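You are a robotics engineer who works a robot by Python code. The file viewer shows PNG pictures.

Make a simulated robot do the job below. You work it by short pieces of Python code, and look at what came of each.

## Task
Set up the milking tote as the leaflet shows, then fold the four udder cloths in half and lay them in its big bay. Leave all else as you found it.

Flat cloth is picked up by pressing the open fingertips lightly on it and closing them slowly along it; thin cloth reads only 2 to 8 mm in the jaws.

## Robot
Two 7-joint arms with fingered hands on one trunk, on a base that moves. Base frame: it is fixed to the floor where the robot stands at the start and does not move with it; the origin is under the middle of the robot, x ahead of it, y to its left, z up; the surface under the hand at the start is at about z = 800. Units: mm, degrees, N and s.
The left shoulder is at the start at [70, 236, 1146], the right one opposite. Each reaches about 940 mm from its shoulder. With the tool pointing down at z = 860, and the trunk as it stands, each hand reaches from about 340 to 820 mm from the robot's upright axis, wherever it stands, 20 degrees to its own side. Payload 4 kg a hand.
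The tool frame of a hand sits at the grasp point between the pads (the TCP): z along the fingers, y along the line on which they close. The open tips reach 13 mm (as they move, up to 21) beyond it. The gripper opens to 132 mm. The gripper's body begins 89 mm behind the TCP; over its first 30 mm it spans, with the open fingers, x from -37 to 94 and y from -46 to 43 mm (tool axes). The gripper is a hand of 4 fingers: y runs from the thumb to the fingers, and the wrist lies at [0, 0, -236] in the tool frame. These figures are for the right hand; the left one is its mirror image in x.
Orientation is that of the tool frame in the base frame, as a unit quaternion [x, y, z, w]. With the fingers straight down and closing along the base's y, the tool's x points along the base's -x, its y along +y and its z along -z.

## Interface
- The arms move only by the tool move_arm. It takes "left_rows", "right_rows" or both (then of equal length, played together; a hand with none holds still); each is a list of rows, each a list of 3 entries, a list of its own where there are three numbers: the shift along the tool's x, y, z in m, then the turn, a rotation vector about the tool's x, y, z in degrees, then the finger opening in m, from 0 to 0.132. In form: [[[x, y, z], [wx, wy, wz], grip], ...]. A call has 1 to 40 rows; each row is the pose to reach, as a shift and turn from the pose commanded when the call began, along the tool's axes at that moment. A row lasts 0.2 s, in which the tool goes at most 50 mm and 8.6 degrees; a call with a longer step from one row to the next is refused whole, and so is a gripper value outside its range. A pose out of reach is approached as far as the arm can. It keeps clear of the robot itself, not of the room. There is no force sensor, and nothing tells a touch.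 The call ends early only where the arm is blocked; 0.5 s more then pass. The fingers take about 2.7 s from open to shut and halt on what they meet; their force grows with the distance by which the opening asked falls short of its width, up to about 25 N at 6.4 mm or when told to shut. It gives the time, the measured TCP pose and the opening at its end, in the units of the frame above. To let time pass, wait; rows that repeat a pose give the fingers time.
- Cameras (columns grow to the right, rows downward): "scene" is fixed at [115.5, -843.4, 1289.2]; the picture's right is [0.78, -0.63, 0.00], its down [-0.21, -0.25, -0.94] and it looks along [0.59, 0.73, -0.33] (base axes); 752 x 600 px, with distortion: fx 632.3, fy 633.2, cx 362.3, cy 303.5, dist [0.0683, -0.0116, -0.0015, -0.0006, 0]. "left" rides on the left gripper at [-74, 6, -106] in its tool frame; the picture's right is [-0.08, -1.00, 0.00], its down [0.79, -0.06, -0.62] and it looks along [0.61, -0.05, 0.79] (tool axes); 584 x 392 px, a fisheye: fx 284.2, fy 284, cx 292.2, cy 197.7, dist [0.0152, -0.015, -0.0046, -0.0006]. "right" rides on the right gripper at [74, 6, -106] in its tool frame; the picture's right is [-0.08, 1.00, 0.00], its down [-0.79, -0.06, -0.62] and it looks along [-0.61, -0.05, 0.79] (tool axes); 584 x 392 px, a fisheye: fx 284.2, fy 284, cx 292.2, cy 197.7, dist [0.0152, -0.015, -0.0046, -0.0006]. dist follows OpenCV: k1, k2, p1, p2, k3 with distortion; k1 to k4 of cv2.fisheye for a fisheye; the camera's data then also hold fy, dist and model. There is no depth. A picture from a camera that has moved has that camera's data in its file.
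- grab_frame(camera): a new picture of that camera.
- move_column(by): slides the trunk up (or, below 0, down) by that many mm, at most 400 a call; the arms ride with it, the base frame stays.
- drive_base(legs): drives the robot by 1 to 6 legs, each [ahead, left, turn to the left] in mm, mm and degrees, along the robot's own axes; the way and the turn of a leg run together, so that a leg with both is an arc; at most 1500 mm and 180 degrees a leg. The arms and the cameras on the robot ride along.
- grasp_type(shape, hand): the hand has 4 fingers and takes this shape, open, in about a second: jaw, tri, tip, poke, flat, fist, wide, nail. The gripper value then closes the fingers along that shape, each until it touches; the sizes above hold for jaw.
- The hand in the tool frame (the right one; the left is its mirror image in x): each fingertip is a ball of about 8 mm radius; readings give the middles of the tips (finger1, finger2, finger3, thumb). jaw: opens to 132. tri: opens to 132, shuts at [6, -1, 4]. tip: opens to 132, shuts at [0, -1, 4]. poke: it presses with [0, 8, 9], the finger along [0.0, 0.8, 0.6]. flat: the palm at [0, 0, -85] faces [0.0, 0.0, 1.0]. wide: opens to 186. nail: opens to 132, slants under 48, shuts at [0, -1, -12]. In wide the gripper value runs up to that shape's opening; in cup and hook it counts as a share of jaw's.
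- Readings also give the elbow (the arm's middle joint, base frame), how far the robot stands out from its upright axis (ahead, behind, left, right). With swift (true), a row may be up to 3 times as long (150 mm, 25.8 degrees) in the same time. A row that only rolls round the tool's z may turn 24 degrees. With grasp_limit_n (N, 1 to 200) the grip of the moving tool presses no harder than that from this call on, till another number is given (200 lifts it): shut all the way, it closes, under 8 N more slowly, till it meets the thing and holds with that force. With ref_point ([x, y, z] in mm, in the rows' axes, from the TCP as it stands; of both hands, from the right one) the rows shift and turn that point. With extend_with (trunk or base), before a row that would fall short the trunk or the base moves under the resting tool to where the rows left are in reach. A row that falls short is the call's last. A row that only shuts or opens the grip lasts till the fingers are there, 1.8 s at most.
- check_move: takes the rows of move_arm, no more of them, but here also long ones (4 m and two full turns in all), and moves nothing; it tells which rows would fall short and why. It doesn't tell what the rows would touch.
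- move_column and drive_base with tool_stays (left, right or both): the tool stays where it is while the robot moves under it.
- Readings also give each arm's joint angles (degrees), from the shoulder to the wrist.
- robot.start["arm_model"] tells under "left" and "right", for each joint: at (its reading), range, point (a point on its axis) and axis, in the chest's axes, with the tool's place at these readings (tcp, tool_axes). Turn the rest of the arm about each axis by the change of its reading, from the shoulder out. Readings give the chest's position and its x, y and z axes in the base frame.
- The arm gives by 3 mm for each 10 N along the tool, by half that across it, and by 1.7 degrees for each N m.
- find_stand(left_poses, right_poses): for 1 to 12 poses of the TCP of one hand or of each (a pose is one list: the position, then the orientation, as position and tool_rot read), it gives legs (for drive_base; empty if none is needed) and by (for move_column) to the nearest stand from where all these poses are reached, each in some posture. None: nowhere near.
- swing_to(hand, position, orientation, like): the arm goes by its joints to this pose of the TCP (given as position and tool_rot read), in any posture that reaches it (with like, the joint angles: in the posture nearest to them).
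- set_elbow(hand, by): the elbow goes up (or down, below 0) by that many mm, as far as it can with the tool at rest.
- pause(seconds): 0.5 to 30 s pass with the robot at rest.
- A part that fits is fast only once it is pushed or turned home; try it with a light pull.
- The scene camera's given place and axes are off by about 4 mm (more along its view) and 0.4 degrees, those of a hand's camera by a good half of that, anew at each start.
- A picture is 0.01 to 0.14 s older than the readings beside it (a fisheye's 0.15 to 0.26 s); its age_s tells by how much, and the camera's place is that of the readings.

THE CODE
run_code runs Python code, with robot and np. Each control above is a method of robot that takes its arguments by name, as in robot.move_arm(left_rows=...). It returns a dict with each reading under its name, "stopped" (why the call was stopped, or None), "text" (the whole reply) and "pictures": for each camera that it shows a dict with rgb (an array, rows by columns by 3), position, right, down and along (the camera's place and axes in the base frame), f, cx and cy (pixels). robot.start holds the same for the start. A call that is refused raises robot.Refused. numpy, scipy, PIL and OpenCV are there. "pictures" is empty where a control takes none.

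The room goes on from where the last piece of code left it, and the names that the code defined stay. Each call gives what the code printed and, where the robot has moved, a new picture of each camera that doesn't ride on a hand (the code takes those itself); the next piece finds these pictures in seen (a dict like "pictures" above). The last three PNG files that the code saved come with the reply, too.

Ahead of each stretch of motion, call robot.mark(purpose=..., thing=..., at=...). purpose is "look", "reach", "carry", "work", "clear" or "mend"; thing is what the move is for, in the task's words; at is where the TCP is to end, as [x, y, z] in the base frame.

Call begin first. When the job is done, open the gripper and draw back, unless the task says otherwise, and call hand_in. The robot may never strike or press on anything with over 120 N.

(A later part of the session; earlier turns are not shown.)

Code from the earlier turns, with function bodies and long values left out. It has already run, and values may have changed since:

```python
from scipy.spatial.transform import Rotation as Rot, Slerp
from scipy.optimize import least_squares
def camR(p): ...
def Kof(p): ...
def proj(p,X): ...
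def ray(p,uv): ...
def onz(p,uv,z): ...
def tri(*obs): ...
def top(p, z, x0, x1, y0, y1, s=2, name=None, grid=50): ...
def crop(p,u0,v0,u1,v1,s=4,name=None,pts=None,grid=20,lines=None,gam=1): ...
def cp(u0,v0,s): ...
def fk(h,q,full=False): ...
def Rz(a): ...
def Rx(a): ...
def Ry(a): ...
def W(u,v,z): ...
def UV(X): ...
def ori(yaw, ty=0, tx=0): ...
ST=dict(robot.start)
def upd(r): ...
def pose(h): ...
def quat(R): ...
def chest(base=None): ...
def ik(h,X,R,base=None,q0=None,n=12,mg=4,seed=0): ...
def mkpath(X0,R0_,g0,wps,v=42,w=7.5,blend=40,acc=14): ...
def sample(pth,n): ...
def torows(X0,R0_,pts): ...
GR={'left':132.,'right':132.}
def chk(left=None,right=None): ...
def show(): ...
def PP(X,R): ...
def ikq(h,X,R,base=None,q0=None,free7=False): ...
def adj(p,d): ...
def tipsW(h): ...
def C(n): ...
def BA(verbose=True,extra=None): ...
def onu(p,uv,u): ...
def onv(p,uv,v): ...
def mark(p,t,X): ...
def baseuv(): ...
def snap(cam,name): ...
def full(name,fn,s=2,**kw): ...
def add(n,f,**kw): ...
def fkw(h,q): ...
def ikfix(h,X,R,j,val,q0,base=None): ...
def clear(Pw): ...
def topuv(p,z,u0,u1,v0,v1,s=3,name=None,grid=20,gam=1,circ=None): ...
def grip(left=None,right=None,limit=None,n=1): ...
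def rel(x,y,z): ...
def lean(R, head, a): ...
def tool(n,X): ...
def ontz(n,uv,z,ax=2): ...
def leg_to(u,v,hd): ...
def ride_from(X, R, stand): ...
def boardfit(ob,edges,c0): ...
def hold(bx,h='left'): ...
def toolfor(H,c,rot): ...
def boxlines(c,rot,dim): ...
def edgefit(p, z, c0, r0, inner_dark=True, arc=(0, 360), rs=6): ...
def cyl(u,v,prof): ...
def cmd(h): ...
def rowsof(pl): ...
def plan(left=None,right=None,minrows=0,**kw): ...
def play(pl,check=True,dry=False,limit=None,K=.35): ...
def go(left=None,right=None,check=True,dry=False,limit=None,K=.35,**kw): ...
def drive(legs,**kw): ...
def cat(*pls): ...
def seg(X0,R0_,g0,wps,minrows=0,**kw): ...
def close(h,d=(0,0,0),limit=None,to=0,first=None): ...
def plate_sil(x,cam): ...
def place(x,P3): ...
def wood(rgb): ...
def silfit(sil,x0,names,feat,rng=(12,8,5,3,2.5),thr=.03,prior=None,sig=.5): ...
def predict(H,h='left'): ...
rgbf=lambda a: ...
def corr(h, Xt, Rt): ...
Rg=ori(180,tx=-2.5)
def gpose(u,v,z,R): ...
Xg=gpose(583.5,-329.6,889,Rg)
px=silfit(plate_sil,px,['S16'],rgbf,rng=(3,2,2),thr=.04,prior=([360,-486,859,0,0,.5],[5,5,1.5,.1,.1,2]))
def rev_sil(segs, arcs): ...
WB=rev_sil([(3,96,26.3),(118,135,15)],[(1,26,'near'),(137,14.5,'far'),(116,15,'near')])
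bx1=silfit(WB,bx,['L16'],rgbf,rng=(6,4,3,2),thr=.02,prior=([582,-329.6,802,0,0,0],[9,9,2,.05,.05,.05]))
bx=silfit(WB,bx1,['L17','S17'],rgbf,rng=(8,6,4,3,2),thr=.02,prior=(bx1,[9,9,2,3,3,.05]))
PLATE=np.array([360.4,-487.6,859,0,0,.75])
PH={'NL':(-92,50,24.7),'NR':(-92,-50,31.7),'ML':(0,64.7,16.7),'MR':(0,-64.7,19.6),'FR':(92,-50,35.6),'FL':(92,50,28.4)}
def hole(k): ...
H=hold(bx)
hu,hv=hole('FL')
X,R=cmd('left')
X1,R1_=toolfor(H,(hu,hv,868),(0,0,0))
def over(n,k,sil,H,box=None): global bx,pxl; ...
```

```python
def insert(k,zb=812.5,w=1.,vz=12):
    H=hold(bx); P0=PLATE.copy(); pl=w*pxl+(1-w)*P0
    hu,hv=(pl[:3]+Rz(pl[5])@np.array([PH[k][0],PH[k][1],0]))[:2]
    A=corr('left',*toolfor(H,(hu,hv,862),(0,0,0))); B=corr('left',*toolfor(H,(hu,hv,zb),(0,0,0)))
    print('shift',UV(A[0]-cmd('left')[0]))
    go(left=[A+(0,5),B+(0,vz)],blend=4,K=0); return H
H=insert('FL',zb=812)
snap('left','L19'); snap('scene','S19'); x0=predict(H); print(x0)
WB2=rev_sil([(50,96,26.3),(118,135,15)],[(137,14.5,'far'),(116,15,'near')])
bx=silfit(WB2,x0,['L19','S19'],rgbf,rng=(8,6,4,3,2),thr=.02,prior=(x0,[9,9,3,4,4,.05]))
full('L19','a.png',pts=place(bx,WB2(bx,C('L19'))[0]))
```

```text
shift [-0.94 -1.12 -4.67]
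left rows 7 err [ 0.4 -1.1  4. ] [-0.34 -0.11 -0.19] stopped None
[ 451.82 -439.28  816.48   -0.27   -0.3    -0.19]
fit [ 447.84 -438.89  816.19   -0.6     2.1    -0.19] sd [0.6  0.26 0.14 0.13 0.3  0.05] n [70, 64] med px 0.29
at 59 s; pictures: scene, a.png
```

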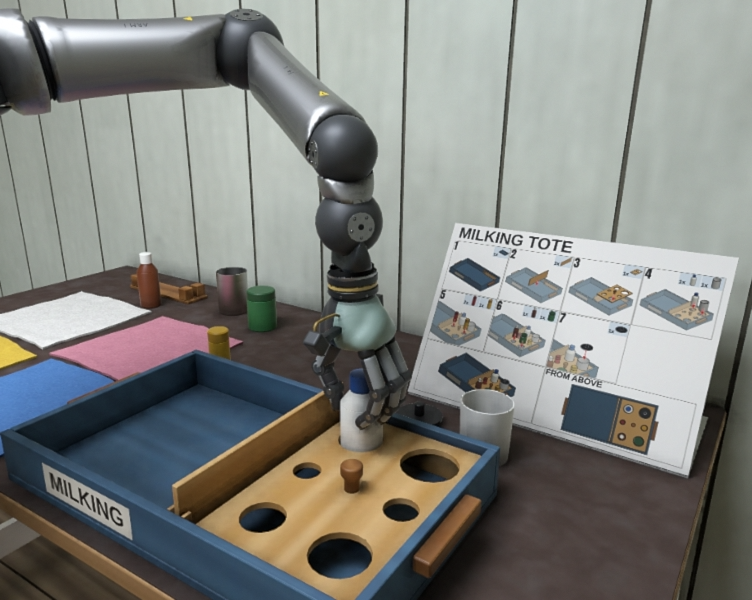

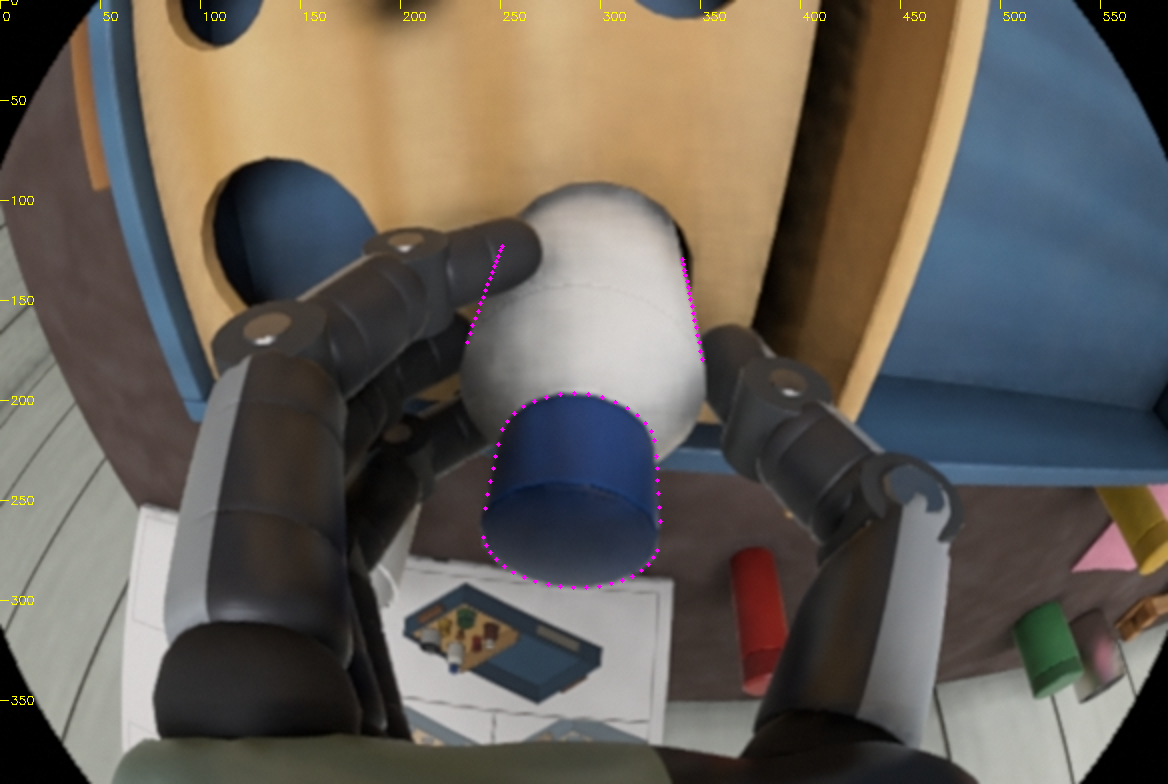

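```python
X,R=cmd('left')
Rg=ori(180,tx=-2); Xg=gpose(819,168.8,881,Rg)
LW=[(X+[0,0,78],R,76,30),(W(560,-250,972),Rg,90),(W(760,70,945),Rg,94),(Xg+[0,0,48],Rg,94,25),(Xg,Rg,92,15)]
GR['left']=72
ok=go(left=LW,dry=True)
if ok:
    mark('clear','white bottle',X+[0,0,78])
    play({'left':[(X+[0,0,1.5],R,52),(X+[0,0,3],R,62),(X+[0,0,4],R,72)]},check=False,K=0)
    mark('reach','steel cup',Xg)
    go(left=LW); show()
    snap('left','L20'); snap('scene','S20'); print(UV(tipsW('left')))
    CUP=rev_sil([(3,92,33.2)],[(1,33,'near'),(95,33.2,'far')])
    bx=silfit(CUP,[819,168.8,802,0,0,0],['L20'],rgbf,rng=(6,4,3,2),thr=.015,prior=([819,168.8,802,0,0,0],[9,9,1,.05,.05,.05]))
    full('L20','a.png',pts=place(bx,CUP(bx,C('L20'))[0]))
```

```text
rows 27 every row is in reach
left fingertips at the last pose, as now bent (base frame): [[720.0, 371.0, 880.0], [746.0, 364.0, 881.0], [767.0, 376.0, 881.0], [727.0, 427.0, 880.0]]
left rows 3 err [ 1.6 -0.7  1.3] [-0.32  0.   -0.19] stopped None
left rows 27 err [-0.4 -2.1 -0.5] [ 0.12 -0.19  0.09] stopped None
left uvz [818.6 166.4 884.2] yaw -179.9 z [ 0.   -0.03 -1.  ] grip 92.8 q [92.4, 82.2, -120.4, 47.7, -67.9, 20.5, 16.3] elbow [ 543.  165. 1282.]
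right uvz [ -20.4 -740.6  974.4] yaw -58.0 z [ 0.39 -0.47 -0.79] grip 132.0 q [118.6, 114.9, -125.4, 135.0, -53.7, -28.1, 22.6] elbow [-409. -482. 1221.]
base uv [  18.45 -122.58] hd -47.2 chest z 1294.7 t 67.0 stopped None
[[795.94 112.07 880.5 ]
 [818.64 112.17 879.48]
 [841.44 112.14 880.55]
 [818.28 222.18 878.06]]
fit [822.63 171.17 798.76  -0.01  -0.     0.  ] sd [0.26 0.11 0.23 0.05 0.05 0.05] n [41] med px 0.54
at 67 s; pictures: scene, a.png
```

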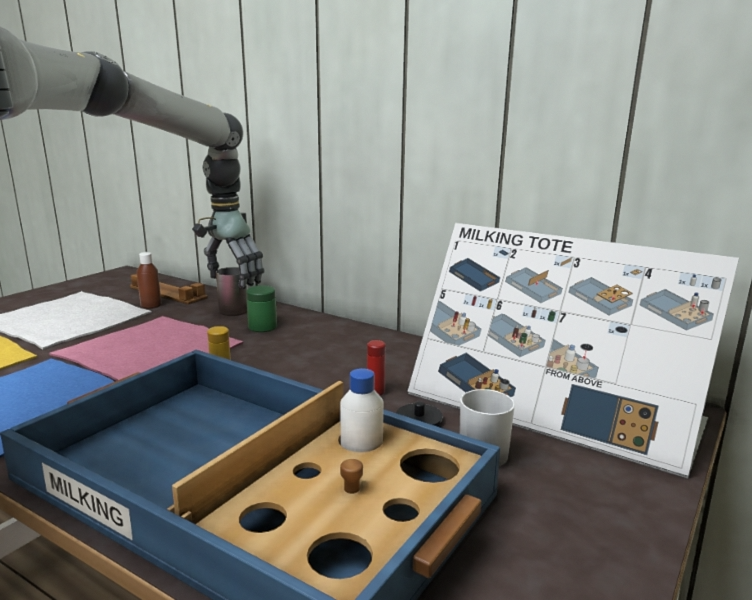

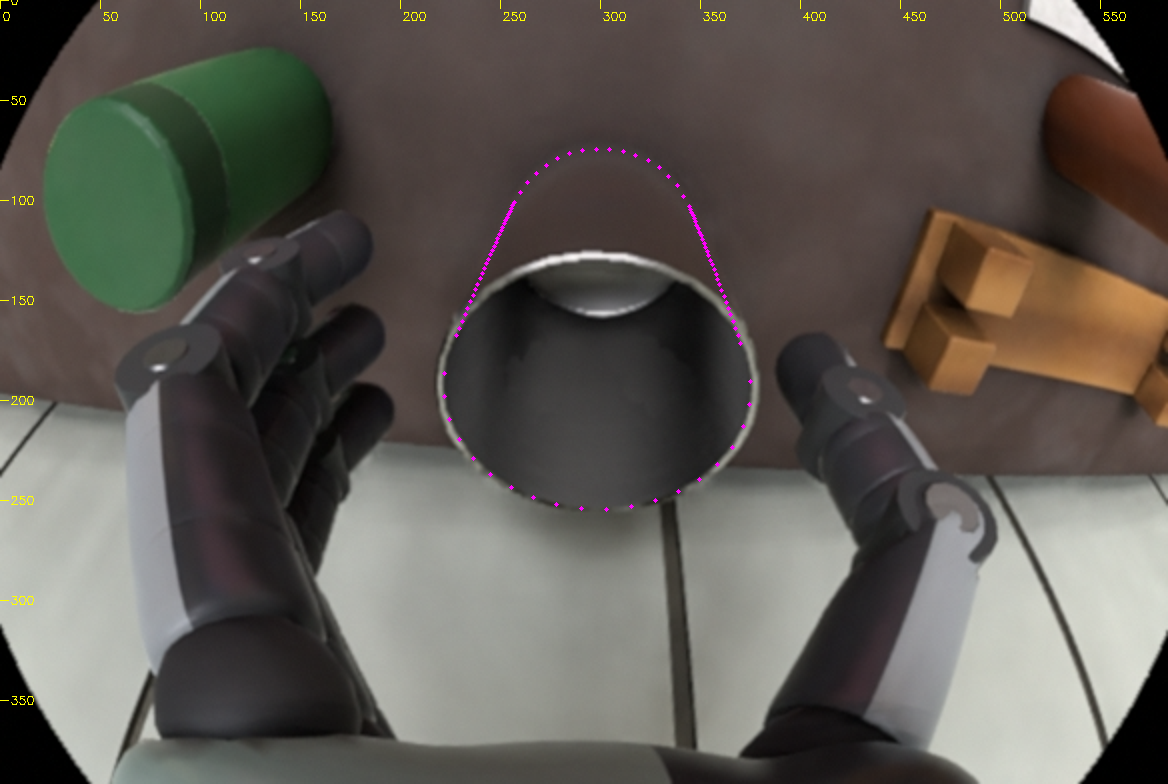

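```python
f=cp(0,0,2)
Q=UV(onz(C('L20'),[f(*a) for a in[(598,255),(603,510),(440,385),(757,385),(490,290),(705,292),(487,470),(715,468)]],897))
s=least_squares(lambda x:np.linalg.norm(Q[:,:2]-x[:2],axis=1)-x[2],[819,170,33]); print(s.x,s.fun)
t=UV(tipsW('left')); mid=(t[1]+t[3])/2; d=s.x[:2]-mid[:2]; print(d)
close('left',(d[0]+.5,d[1],0),limit=14); print(ST['left_grip_width'],ST['left_fingertips'])
snap('left','L21'); full('L21','a.png')
```

```text
[819.2  171.22  32.9 ] [ 0.27  0.42  0.05  0.1  -0.02 -0.25 -0.33 -0.23]
[0.74 4.04]
left rows 3 err [-0.4 -1.  -0.7] [ 0.08 -0.12 -0.06] stopped None
59.0 [[-22.9, 29.9, 6.1], [0.0, 40.4, 6.0], [22.3, 33.0, 4.8], [0.2, -43.1, 4.2]]
at 70 s; pictures: scene, a.png
```

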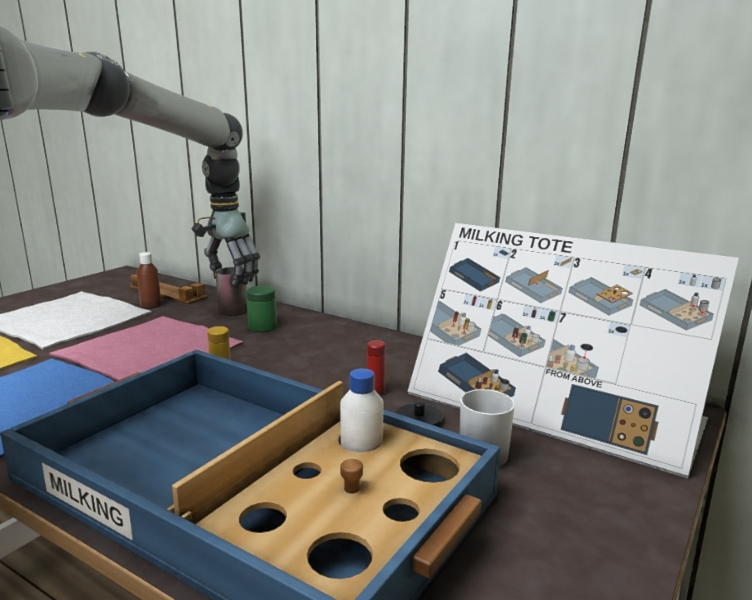

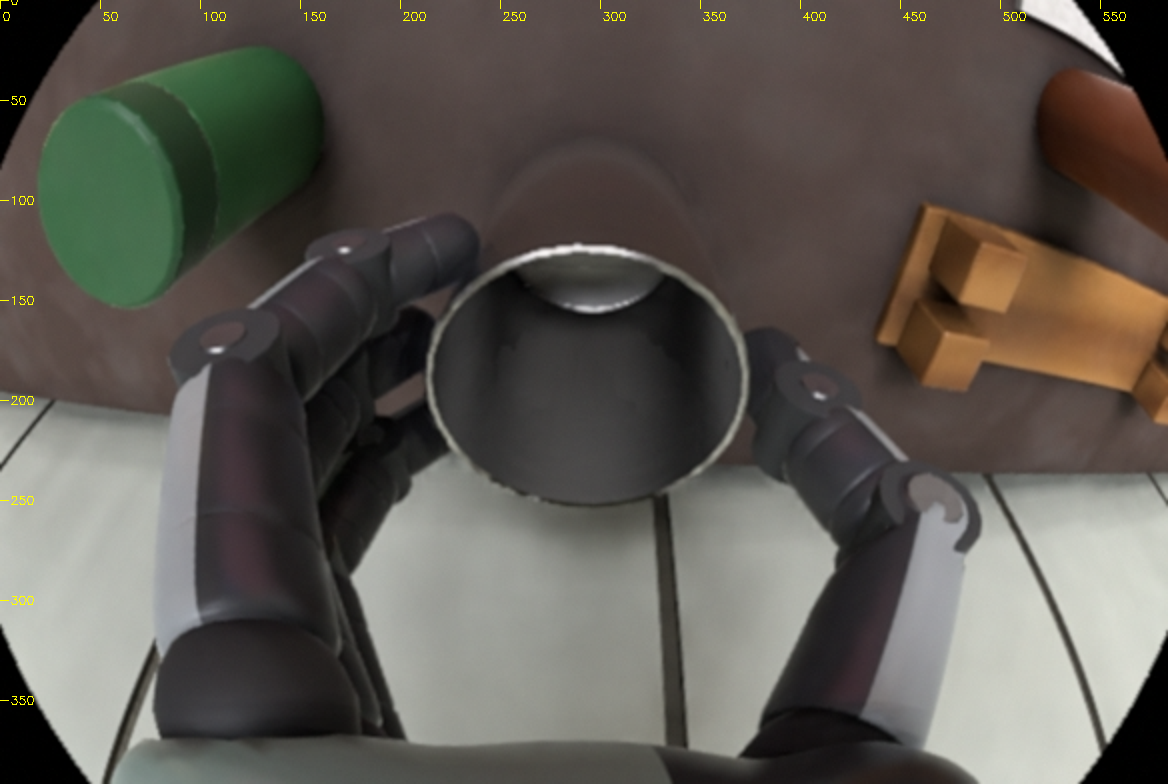

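```python
X,R=pose('left'); H=hold(np.array([819.2,170.8,802,0,0,0]))
def at(u,v,zb,yaw): return toolfor(H,(u,v,zb),(0,0,yaw))
hu,hv=hole('FR')
LW=[at(815,171,835,0)+(0,25),at(690,110,860,-10)+(0,),at(630,-130,905,-30)+(0,),at(570,-430,910,-60)+(0,),at(525,-535,908,-70)+(0,30),at(hu+3,hv,900,-70)+(0,25),at(hu,hv,868,-70)+(0,15)]
mark('carry','steel cup',at(hu,hv,812,-70)[0])
go(left=LW,blend=60); show(); print(ST['left_grip_width'],ST['left_fingertips'])
CUP=rev_sil([(3,92,33.2)],[(1,33,'near'),(95,33.5,'all')])
over('22','FR',CUP,H)
```

```text
rows 29 left hand would fall short: row 19, 20, 21, 22, 23, 24, 25, 26, 27, 28, 29 (row 19: joint 1, 2 at its end (1 is at the shoulder); short by 26.0 mm and 2.0 degrees; another posture of the arm reaches the last pose; with extend_with the robot looks for a place from which the rows are in reach)
left fingertips at the last pose, as now bent (base frame): [[550.0, -384.0, 946.0], [555.0, -409.0, 947.0], [575.0, -423.0, 947.0], [622.0, -359.0, 946.0]]
Traceback (most recent call last):
  File "code55", line 7, in <module>
    go(left=LW,blend=60); show(); print(ST['left_grip_width'],ST['left_fingertips'])
    ~~^^^^^^^^^^^^^^^^^^
  File "code40", line 27, in go
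    def go(left=None,right=None,check=True,dry=False,limit=None,K=.35,**kw): return play(plan(left,right,**kw),check,dry,limit,K)
                                                                                    ~~~~^^^^^^^^^^^^^^^^^^^^^^^^^^^^^^^^^^^^^^^^^
  File "code40", line 16, in play
    if bad and not dry: raise RuntimeError('not reachable')
                        ^^^^^^^^^^^^^^^^^^^^^^^^^^^^^^^^^^^
RuntimeError: not reachable
at 70 s; pictures: scene
```

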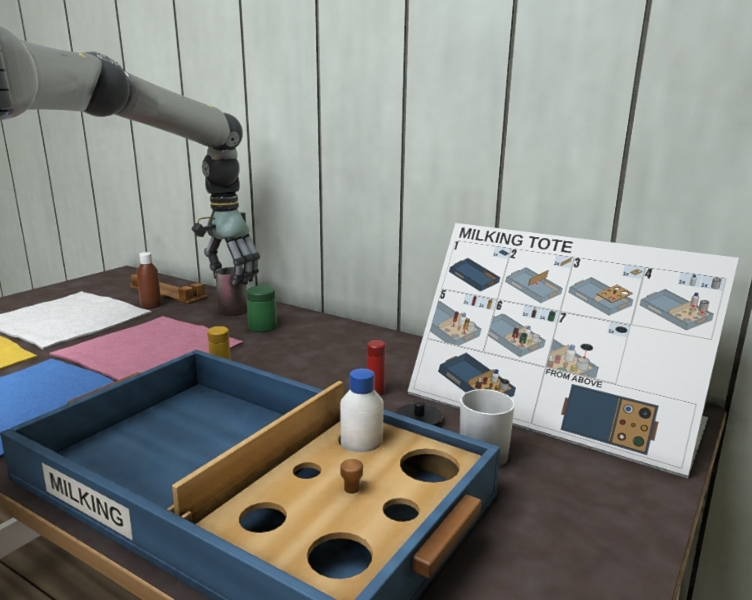

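```python
LW=[at(815,171,826,0)+(0,25),at(680,115,832,-10)+(0,),at(665,-110,838,-25)+(0,),at(605,-290,900,-50)+(0,),at(570,-440,912,-65)+(0,),at(525,-535,908,-70)+(0,30),at(hu+3,hv,900,-70)+(0,25),at(hu,hv,868,-70)+(0,15)]
pl=plan(left=LW,blend=60)
print(np.array([UV(X+R@H[0]) for X,R,g in pl['left']]).round(0).tolist())
if play(pl,dry=True):
    mark('carry','steel cup',at(hu,hv,812,-70)[0])
    play(pl); show(); print(ST['left_grip_width'],ST['left_fingertips'])
    CUP=rev_sil([(3,92,33.2)],[(1,33,'near'),(95,33.5,'all')])
    over('22','FR',CUP,H)
```

```text
[[818.0, 171.0, 811.0], [805.0, 167.0, 822.0], [777.0, 155.0, 828.0], [739.0, 139.0, 829.0], [701.0, 123.0, 831.0], [680.0, 96.0, 832.0], [676.0, 56.0, 834.0], [673.0, 15.0, 835.0], [671.0, -26.0, 836.0], [668.0, -67.0, 837.0], [664.0, -107.0, 840.0], [653.0, -145.0, 850.0], [641.0, -182.0, 863.0], [629.0, -219.0, 876.0], [616.0, -256.0, 888.0], [605.0, -294.0, 899.0], [595.0, -333.0, 903.0], [586.0, -373.0, 907.0], [576.0, -413.0, 910.0], [567.0, -445.0, 911.0], [555.0, -472.0, 911.0], [542.0, -498.0, 910.0], [528.0, -522.0, 908.0], [510.0, -534.0, 906.0], [487.0, -536.0, 904.0], [467.0, -536.0, 897.0], [457.0, -536.0, 889.0], [454.0, -536.0, 877.0], [453.0, -536.0, 868.0]]
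rows 29 every row is in reach
left fingertips at the last pose, as now bent (base frame): [[550.0, -384.0, 946.0], [555.0, -409.0, 947.0], [575.0, -423.0, 947.0], [622.0, -359.0, 946.0]]
left rows 29 err [0.4 0.4 1.8] [-0.28 -0.2  -0.05] stopped None
left uvz [ 453.5 -536.5  951.6] yaw 109.9 z [-0.03 -0.02 -1.  ] grip 55.4 q [100.3, 8.1, -114.5, 73.3, -68.9, 17.2, 43.3] elbow [ 490. -251. 1347.]
right uvz [ -22.7 -740.9  973.6] yaw -58.1 z [ 0.39 -0.47 -0.79] grip 132.0 q [117.8, 114.9, -124.6, 135.4, -53.7, -28.0, 22.9] elbow [-413. -482. 1222.]
base uv [  18.45 -122.58] hd -47.2 chest z 1294.3 t 76.6 stopped None
55.4 [[-22.9, 29.9, 4.9], [0.3, 37.6, 4.8], [23.5, 30.6, 4.8], [0.2, -39.7, 3.4]]
pred [ 453.69 -536.39  869.8    -0.12   -0.34  -70.05]
fit [ 455.73 -536.35  866.36    0.03    1.14  -70.05] sd [0.22 0.13 0.14 0.12 0.15 0.05] n [91, 82] med px 0.53
fit [ 362.01 -485.74  857.6    -0.03    0.13    0.74] sd [0.14 0.13 0.2  0.11 0.12 0.08] n [91] med px 0.25
hole 453.04659791537586 -536.3914735861367 miss 2.684219094213347 0.04052679344306398
at 77 s; pictures: scene, a.png, b.png
```

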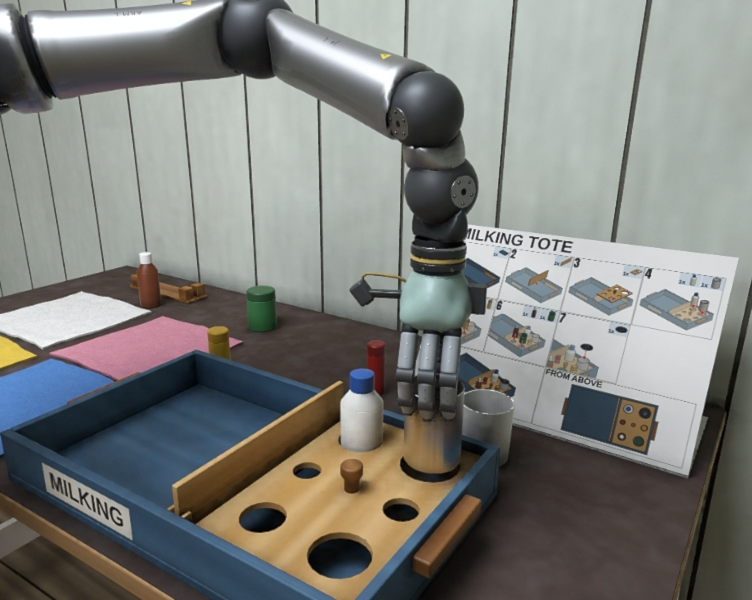

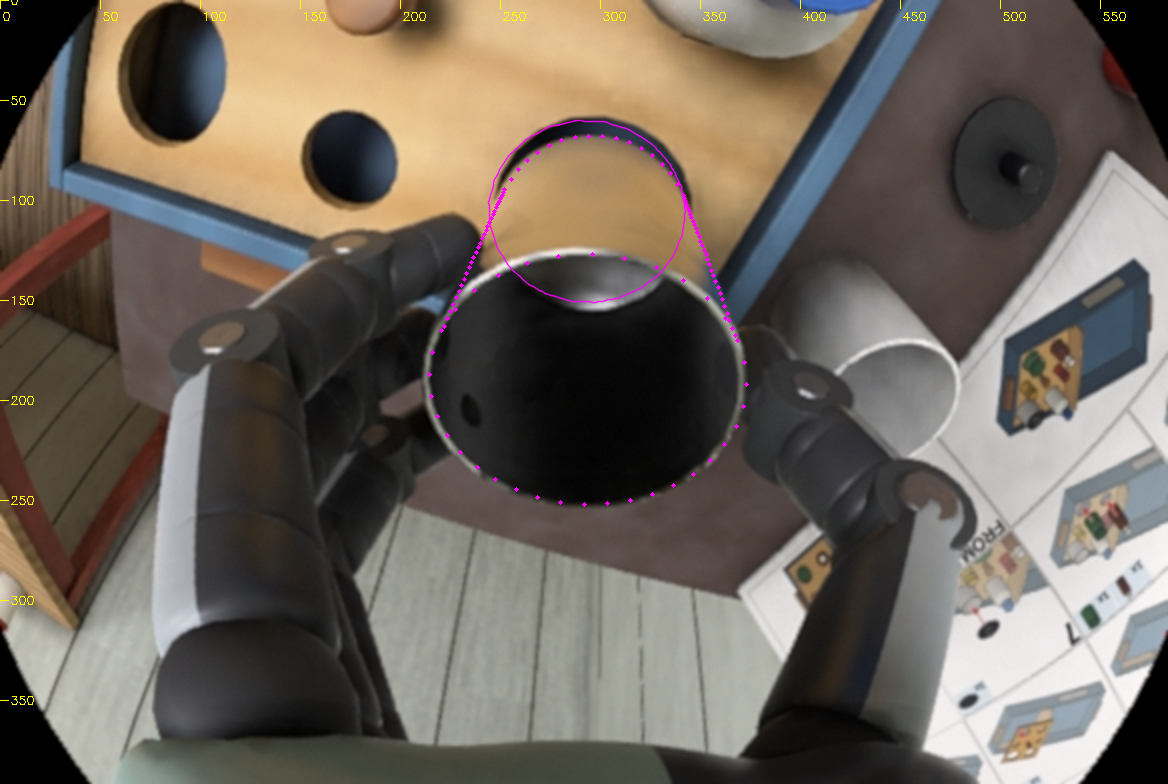

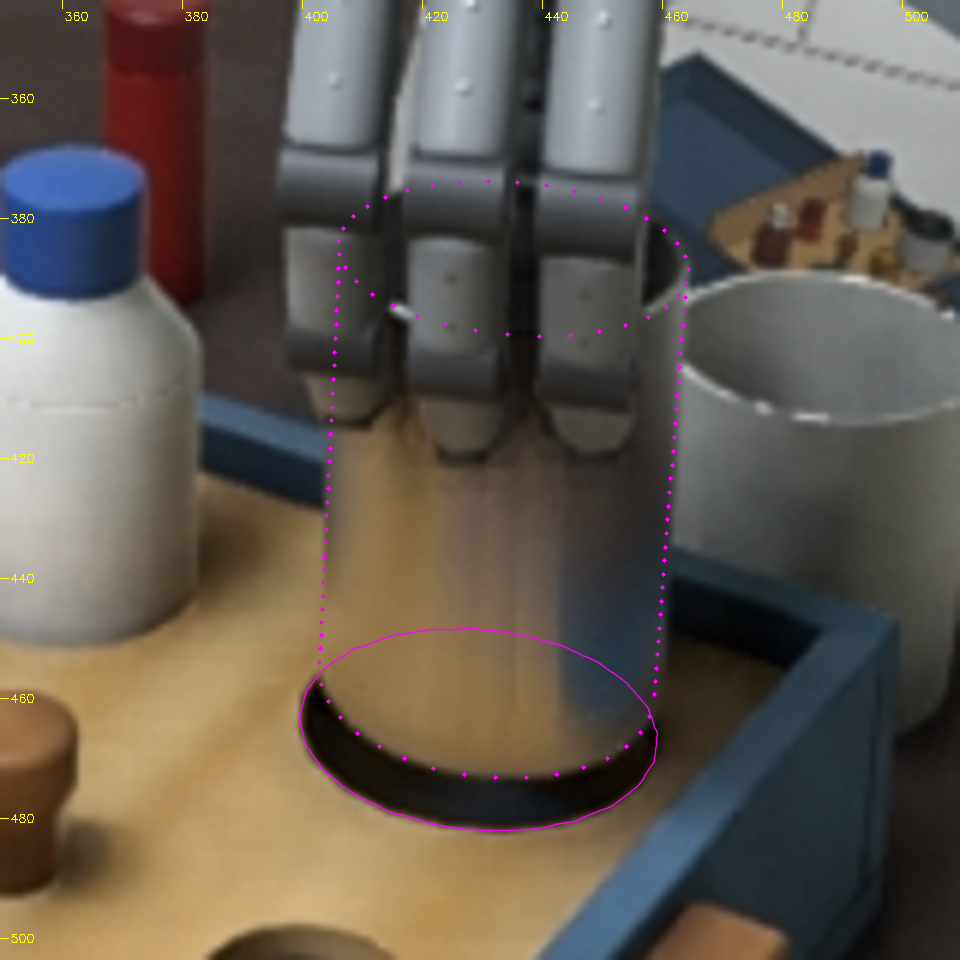

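```python
def insert(k,zb=812.5,w=1.,vz=12,ft=1.):
    b=bx.copy(); Rb=Rot.from_rotvec(np.radians(b[3:6])).as_matrix(); ax=np.cross(Rb[:,2],[0,0,1]); print('tilt',np.degrees(ax))
    rot=np.degrees((Rot.from_rotvec(ax*ft)*Rot.from_matrix(Rb)).as_rotvec())
    H=hold(b); pl=w*pxl+(1-w)*PLATE
    hu,hv=(pl[:3]+Rz(pl[5])@np.array([PH[k][0],PH[k][1],0]))[:2]
    A=corr('left',*toolfor(H,(hu,hv,861.5),rot)); B=corr('left',*toolfor(H,(hu,hv,zb),rot))
    print('shift',UV(A[0]-cmd('left')[0]))
    go(left=[A+(0,5),B+(0,vz)],blend=4,K=0); return H
H=insert('FR',zb=811,w=.8,ft=.5); show()
snap('left','L23'); snap('scene','S23'); print(predict(H))
full('L23','a.png'); crop(C('S23'),320,340,520,520,5,'b.png',lines=cyl(*hole('FR'),[(907.5,33)]))
```

```text
tilt [-0.63 -0.86  0.  ]
shift [-2.05  1.91 -4.88]
left rows 6 err [-0.  -0.   1.7] [-0.26  0.05  0.08] stopped None
left uvz [ 451.2 -534.9  896.7] yaw 110.0 z [-0.02 -0.03 -1.  ] grip 55.4 q [95.4, 6.9, -117.4, 71.5, -64.1, 13.8, 43.6] elbow [ 491. -253. 1314.]
right uvz [ -22.7 -740.9  973.7] yaw -58.1 z [ 0.39 -0.47 -0.79] grip 132.0 q [117.8, 114.9, -124.8, 135.4, -53.4, -28.1, 22.7] elbow [-412. -480. 1225.]
base uv [  18.45 -122.58] hd -47.2 chest z 1295.4 t 78.1 stopped None
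[ 453.78 -535.3   811.47   -0.17    0.67  -69.94]
at 78 s; pictures: scene, a.png, b.png
```

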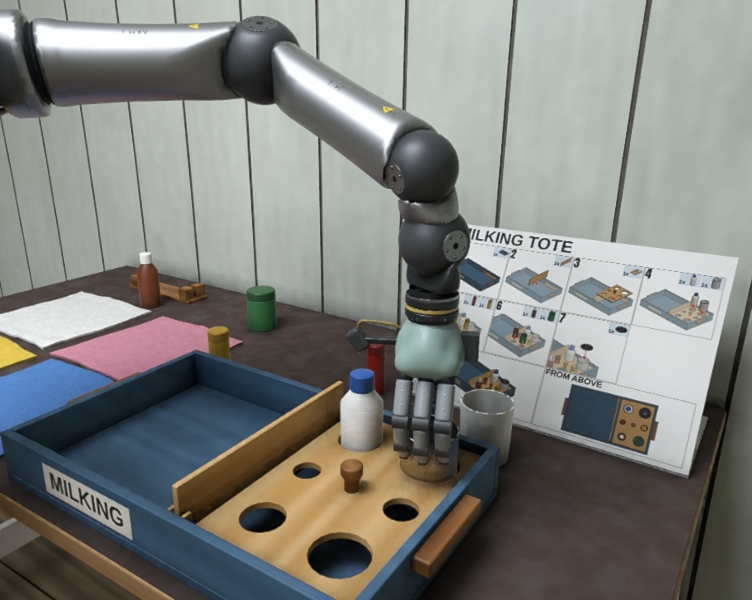

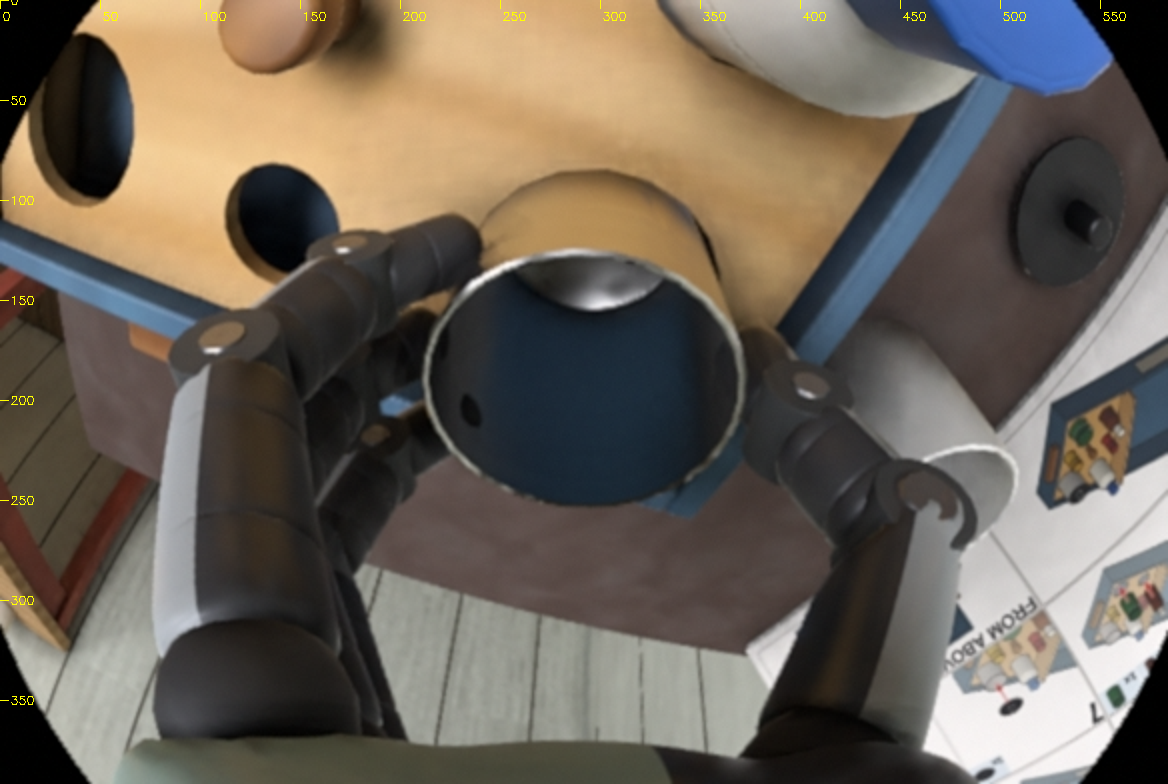

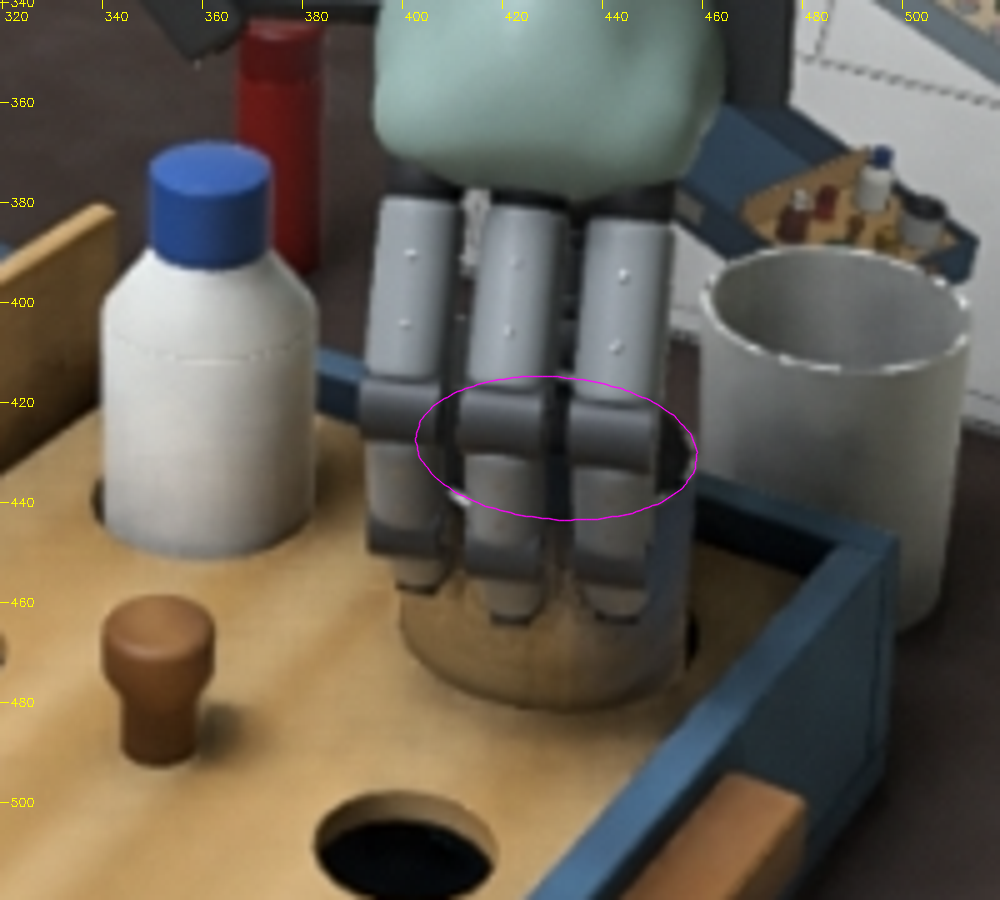

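```python
X,R=cmd('left')
Rg=ori(110,tx=-3.5); Xg=gpose(667.5,-317.5,874,Rg)
mark('clear','steel cup',X+[0,0,78])
play({'left':[(X+[0,0,1],R,66),(X+[0,0,2],R,76),(X+[0,0,3],R,86)]},check=False,K=0)
mark('reach','red tube',Xg)
go(left=[(X+[0,0,55],R,86,25),(W(500,-510,980),R,80),(W(610,-380,975),Rg,60),(Xg+[0,0,45],Rg,52,25),(Xg,Rg,52,15)]); show()
snap('left','L24'); snap('scene','S24'); t=UV(tipsW('left')); print(t)
RED=rev_sil([(3,86,14.5)],[(1,14.3,'near'),(88,14.3,'far')])
def locate(n,sil,u,v,thr=.02):
    x0=[u,v,802,0,0,0]; b=silfit(sil,x0,[n],rgbf,rng=(8,6,4,3,2),thr=thr,prior=(x0,[9,9,1.5,.05,.05,.05]))
    full(n,'a.png',pts=place(b,sil(b,C(n))[0])); t=UV(tipsW('left')); d=b[:2]-((t[1]+t[3])/2)[:2]; print('off',d); return b,d
bx,d=locate('L24',RED,667.5,-317.5)
```

```text
left rows 3 err [0.2 0.3 0.7] [-0.26  0.05  0.08] stopped None
left rows 17 err [-0.1  1.4  0.1] [ 0.21 -0.16  0.01] stopped None
left uvz [ 667.2 -316.2  877.8] yaw 110.0 z [-0.06 -0.02 -1.  ] grip 52.1 q [98.4, 41.9, -125.6, 78.8, -60.5, 14.8, 15.2] elbow [ 585.  -70. 1318.]
right uvz [ -22.5 -740.4  974. ] yaw -58.1 z [ 0.39 -0.47 -0.79] grip 132.0 q [117.8, 114.9, -124.6, 135.2, -53.6, -27.9, 22.7] elbow [-410. -483. 1221.]
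base uv [  18.45 -122.58] hd -47.2 chest z 1295.7 t 83.7 stopped None
[[ 627.2  -306.68  875.12]
 [ 635.65 -327.65  874.41]
 [ 642.64 -348.84  874.7 ]
 [ 700.09 -303.54  872.38]]
fit [ 668.06 -318.03  802.6    -1.14   -0.03    0.  ] sd [0.08 0.15 0.3  0.2  0.06 0.05] n [90] med px 0.24
off [ 0.19 -2.44]
at 84 s; pictures: scene, a.png
```

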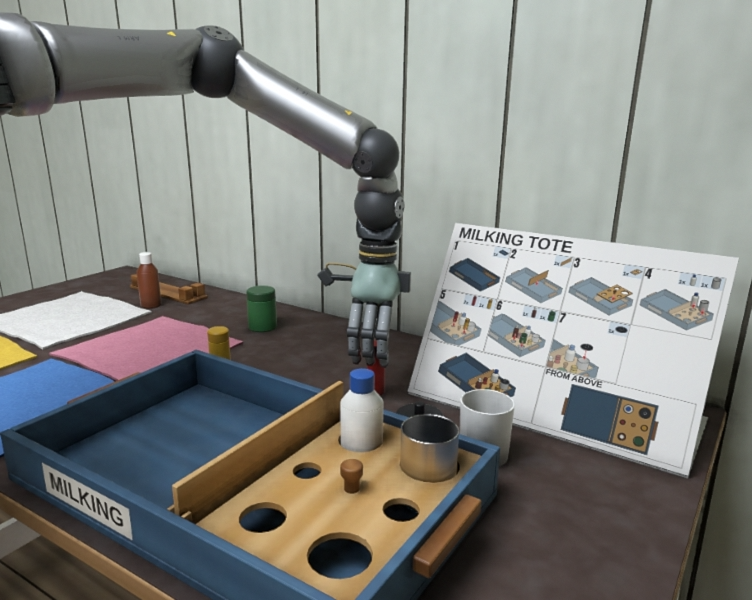

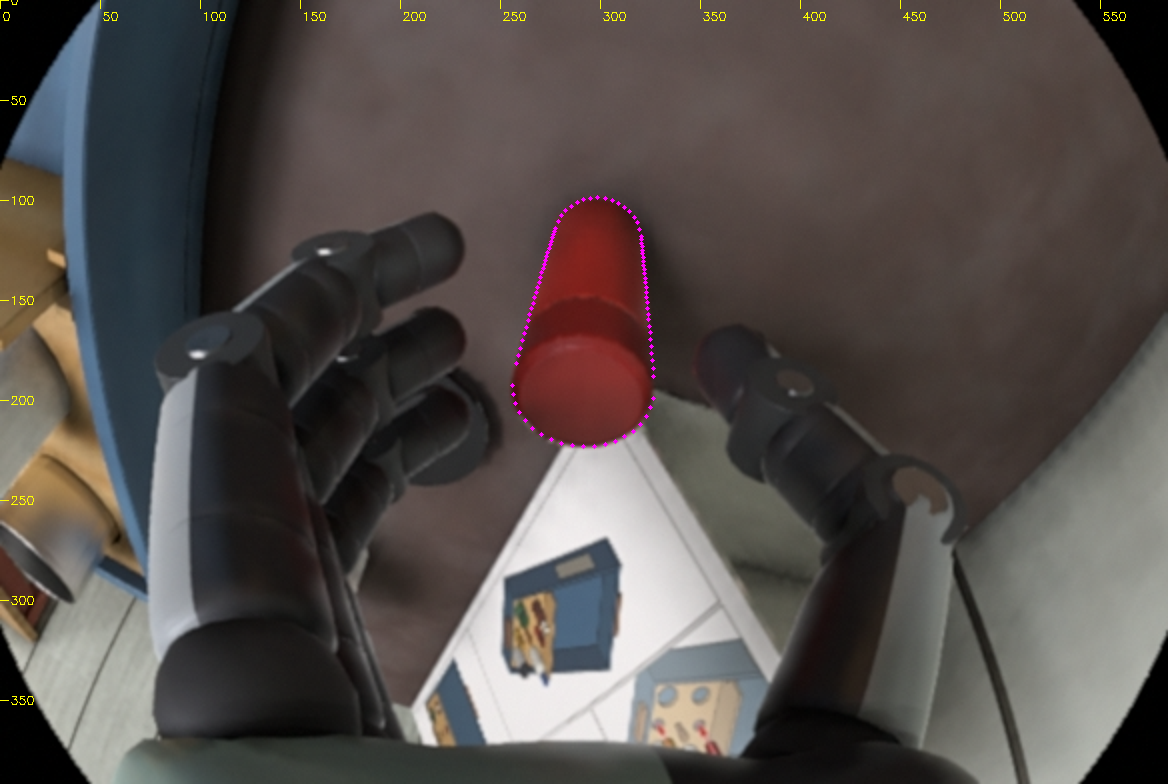

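```python
close('left',(.4,-2,0),to=22,first=40); print(ST['left_grip_width'],ST['left_fingertips'])
snap('left','L25'); x0=np.r_[bx[:3],0,0,0]
bx=silfit(RED,x0,['L25'],rgbf,rng=(10,6,4,3,2),thr=.02,prior=(x0,[2,2,1.5,3,3,.05])); full('L25','a.png',pts=place(bx,RED(bx,C('L25'))[0]))
```

```text
left rows 3 err [ 0.5  0.4 -0.1] [ 0.14 -0.1   0.01] stopped None
24.5 [[-22.8, 14.7, 2.8], [0.2, 24.2, 6.0], [23.6, 14.7, 3.4], [0.4, -18.2, 1.6]]
fit [ 668.98 -317.68  804.26    0.11   -3.54    0.  ] sd [0.14 0.16 0.42 0.26 0.11 0.05] n [87] med px 0.25
at 85 s; pictures: scene, a.png
```

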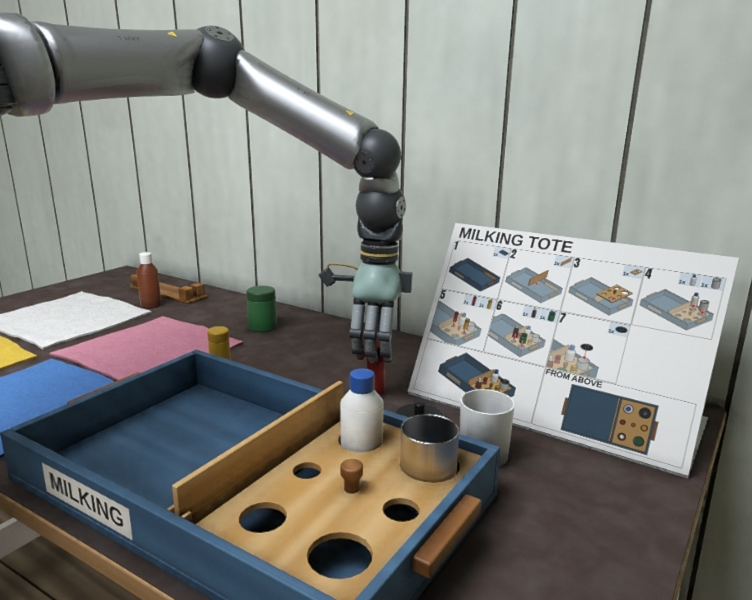

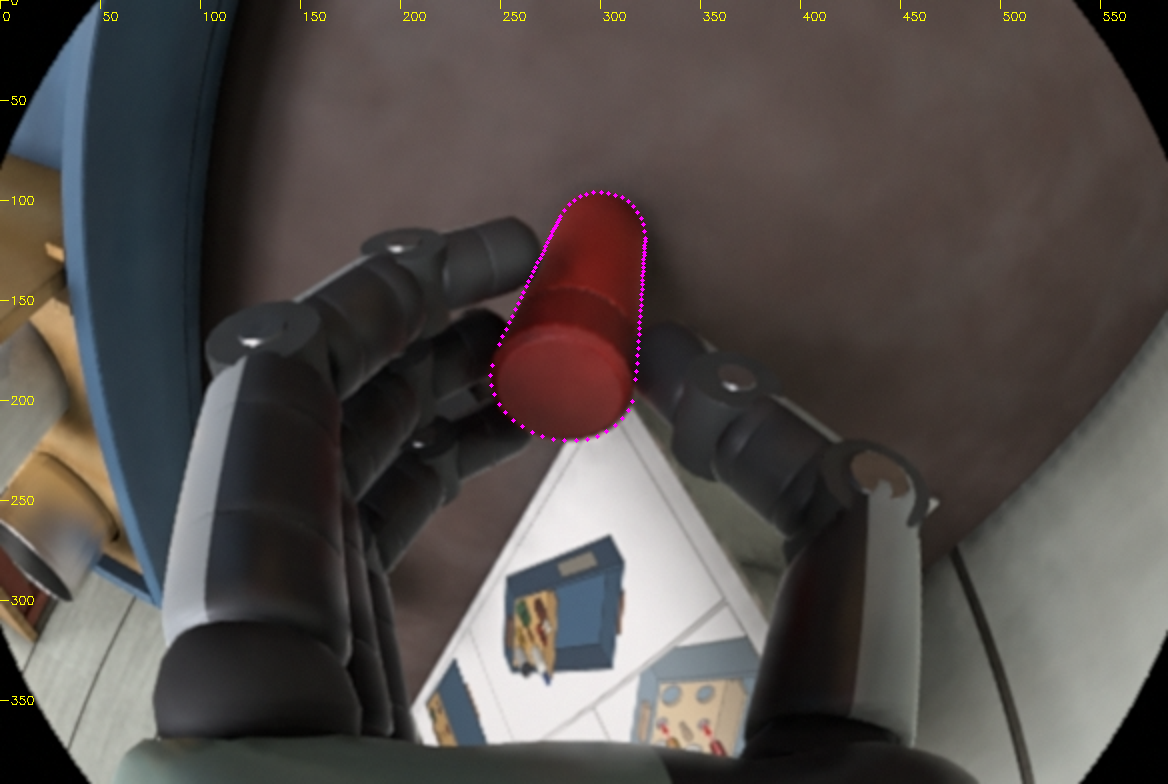

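```python
H=hold(bx); hu,hv=hole('ML'); X,R=cmd('left')
LW=[(X+[0,0,30],R,22,25),at(600,-305,900,0)+(22,),at(400,-335,920,0)+(22,),at(hu,hv+5,920,0)+(22,25),at(hu,hv,868,0)+(22,15)]
mark('carry','red tube',at(hu,hv,812,0)[0])
go(left=LW,blend=40); show(); print(ST['left_grip_width'],ST['left_fingertips'])
over('26','ML',RED,H)
```

```text
left rows 18 err [-0.2 -1.   1.4] [0.   0.19 0.02] stopped None
left uvz [ 363.  -424.8  942.8] yaw 110.1 z [-0.12 -0.02 -0.99] grip 24.0 q [101.1, 21.7, -111.7, 107.9, -64.7, 8.7, 62.8] elbow [ 539. -183. 1349.]
right uvz [ -22.9 -740.7  973.8] yaw -58.1 z [ 0.39 -0.47 -0.79] grip 132.0 q [117.8, 114.9, -124.8, 135.3, -53.4, -28.1, 22.7] elbow [-414. -484. 1225.]
base uv [  18.45 -122.58] hd -47.2 chest z 1295.4 t 89.5 stopped None
24.0 [[-22.4, 15.4, 3.7], [0.2, 22.3, 6.2], [23.4, 15.7, 4.2], [-0.4, -22.5, 3.7]]
pred [ 359.09 -423.88  869.46    0.      0.19    0.02]
fit [ 358.67 -423.55  864.83    0.46    2.18    0.02] sd [0.16 0.19 0.22 0.21 0.16 0.05] n [85, 68] med px 0.51
fit [ 360.15 -487.75  858.13   -0.22   -0.1     0.7 ] sd [0.12 0.09 0.14 0.11 0.1  0.05] n [133] med px 0.24
hole 359.553103166534 -422.90554300596176 miss -0.8805328012026052 -0.6444891194438469
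at 89 s; pictures: scene, a.png, b.png
```

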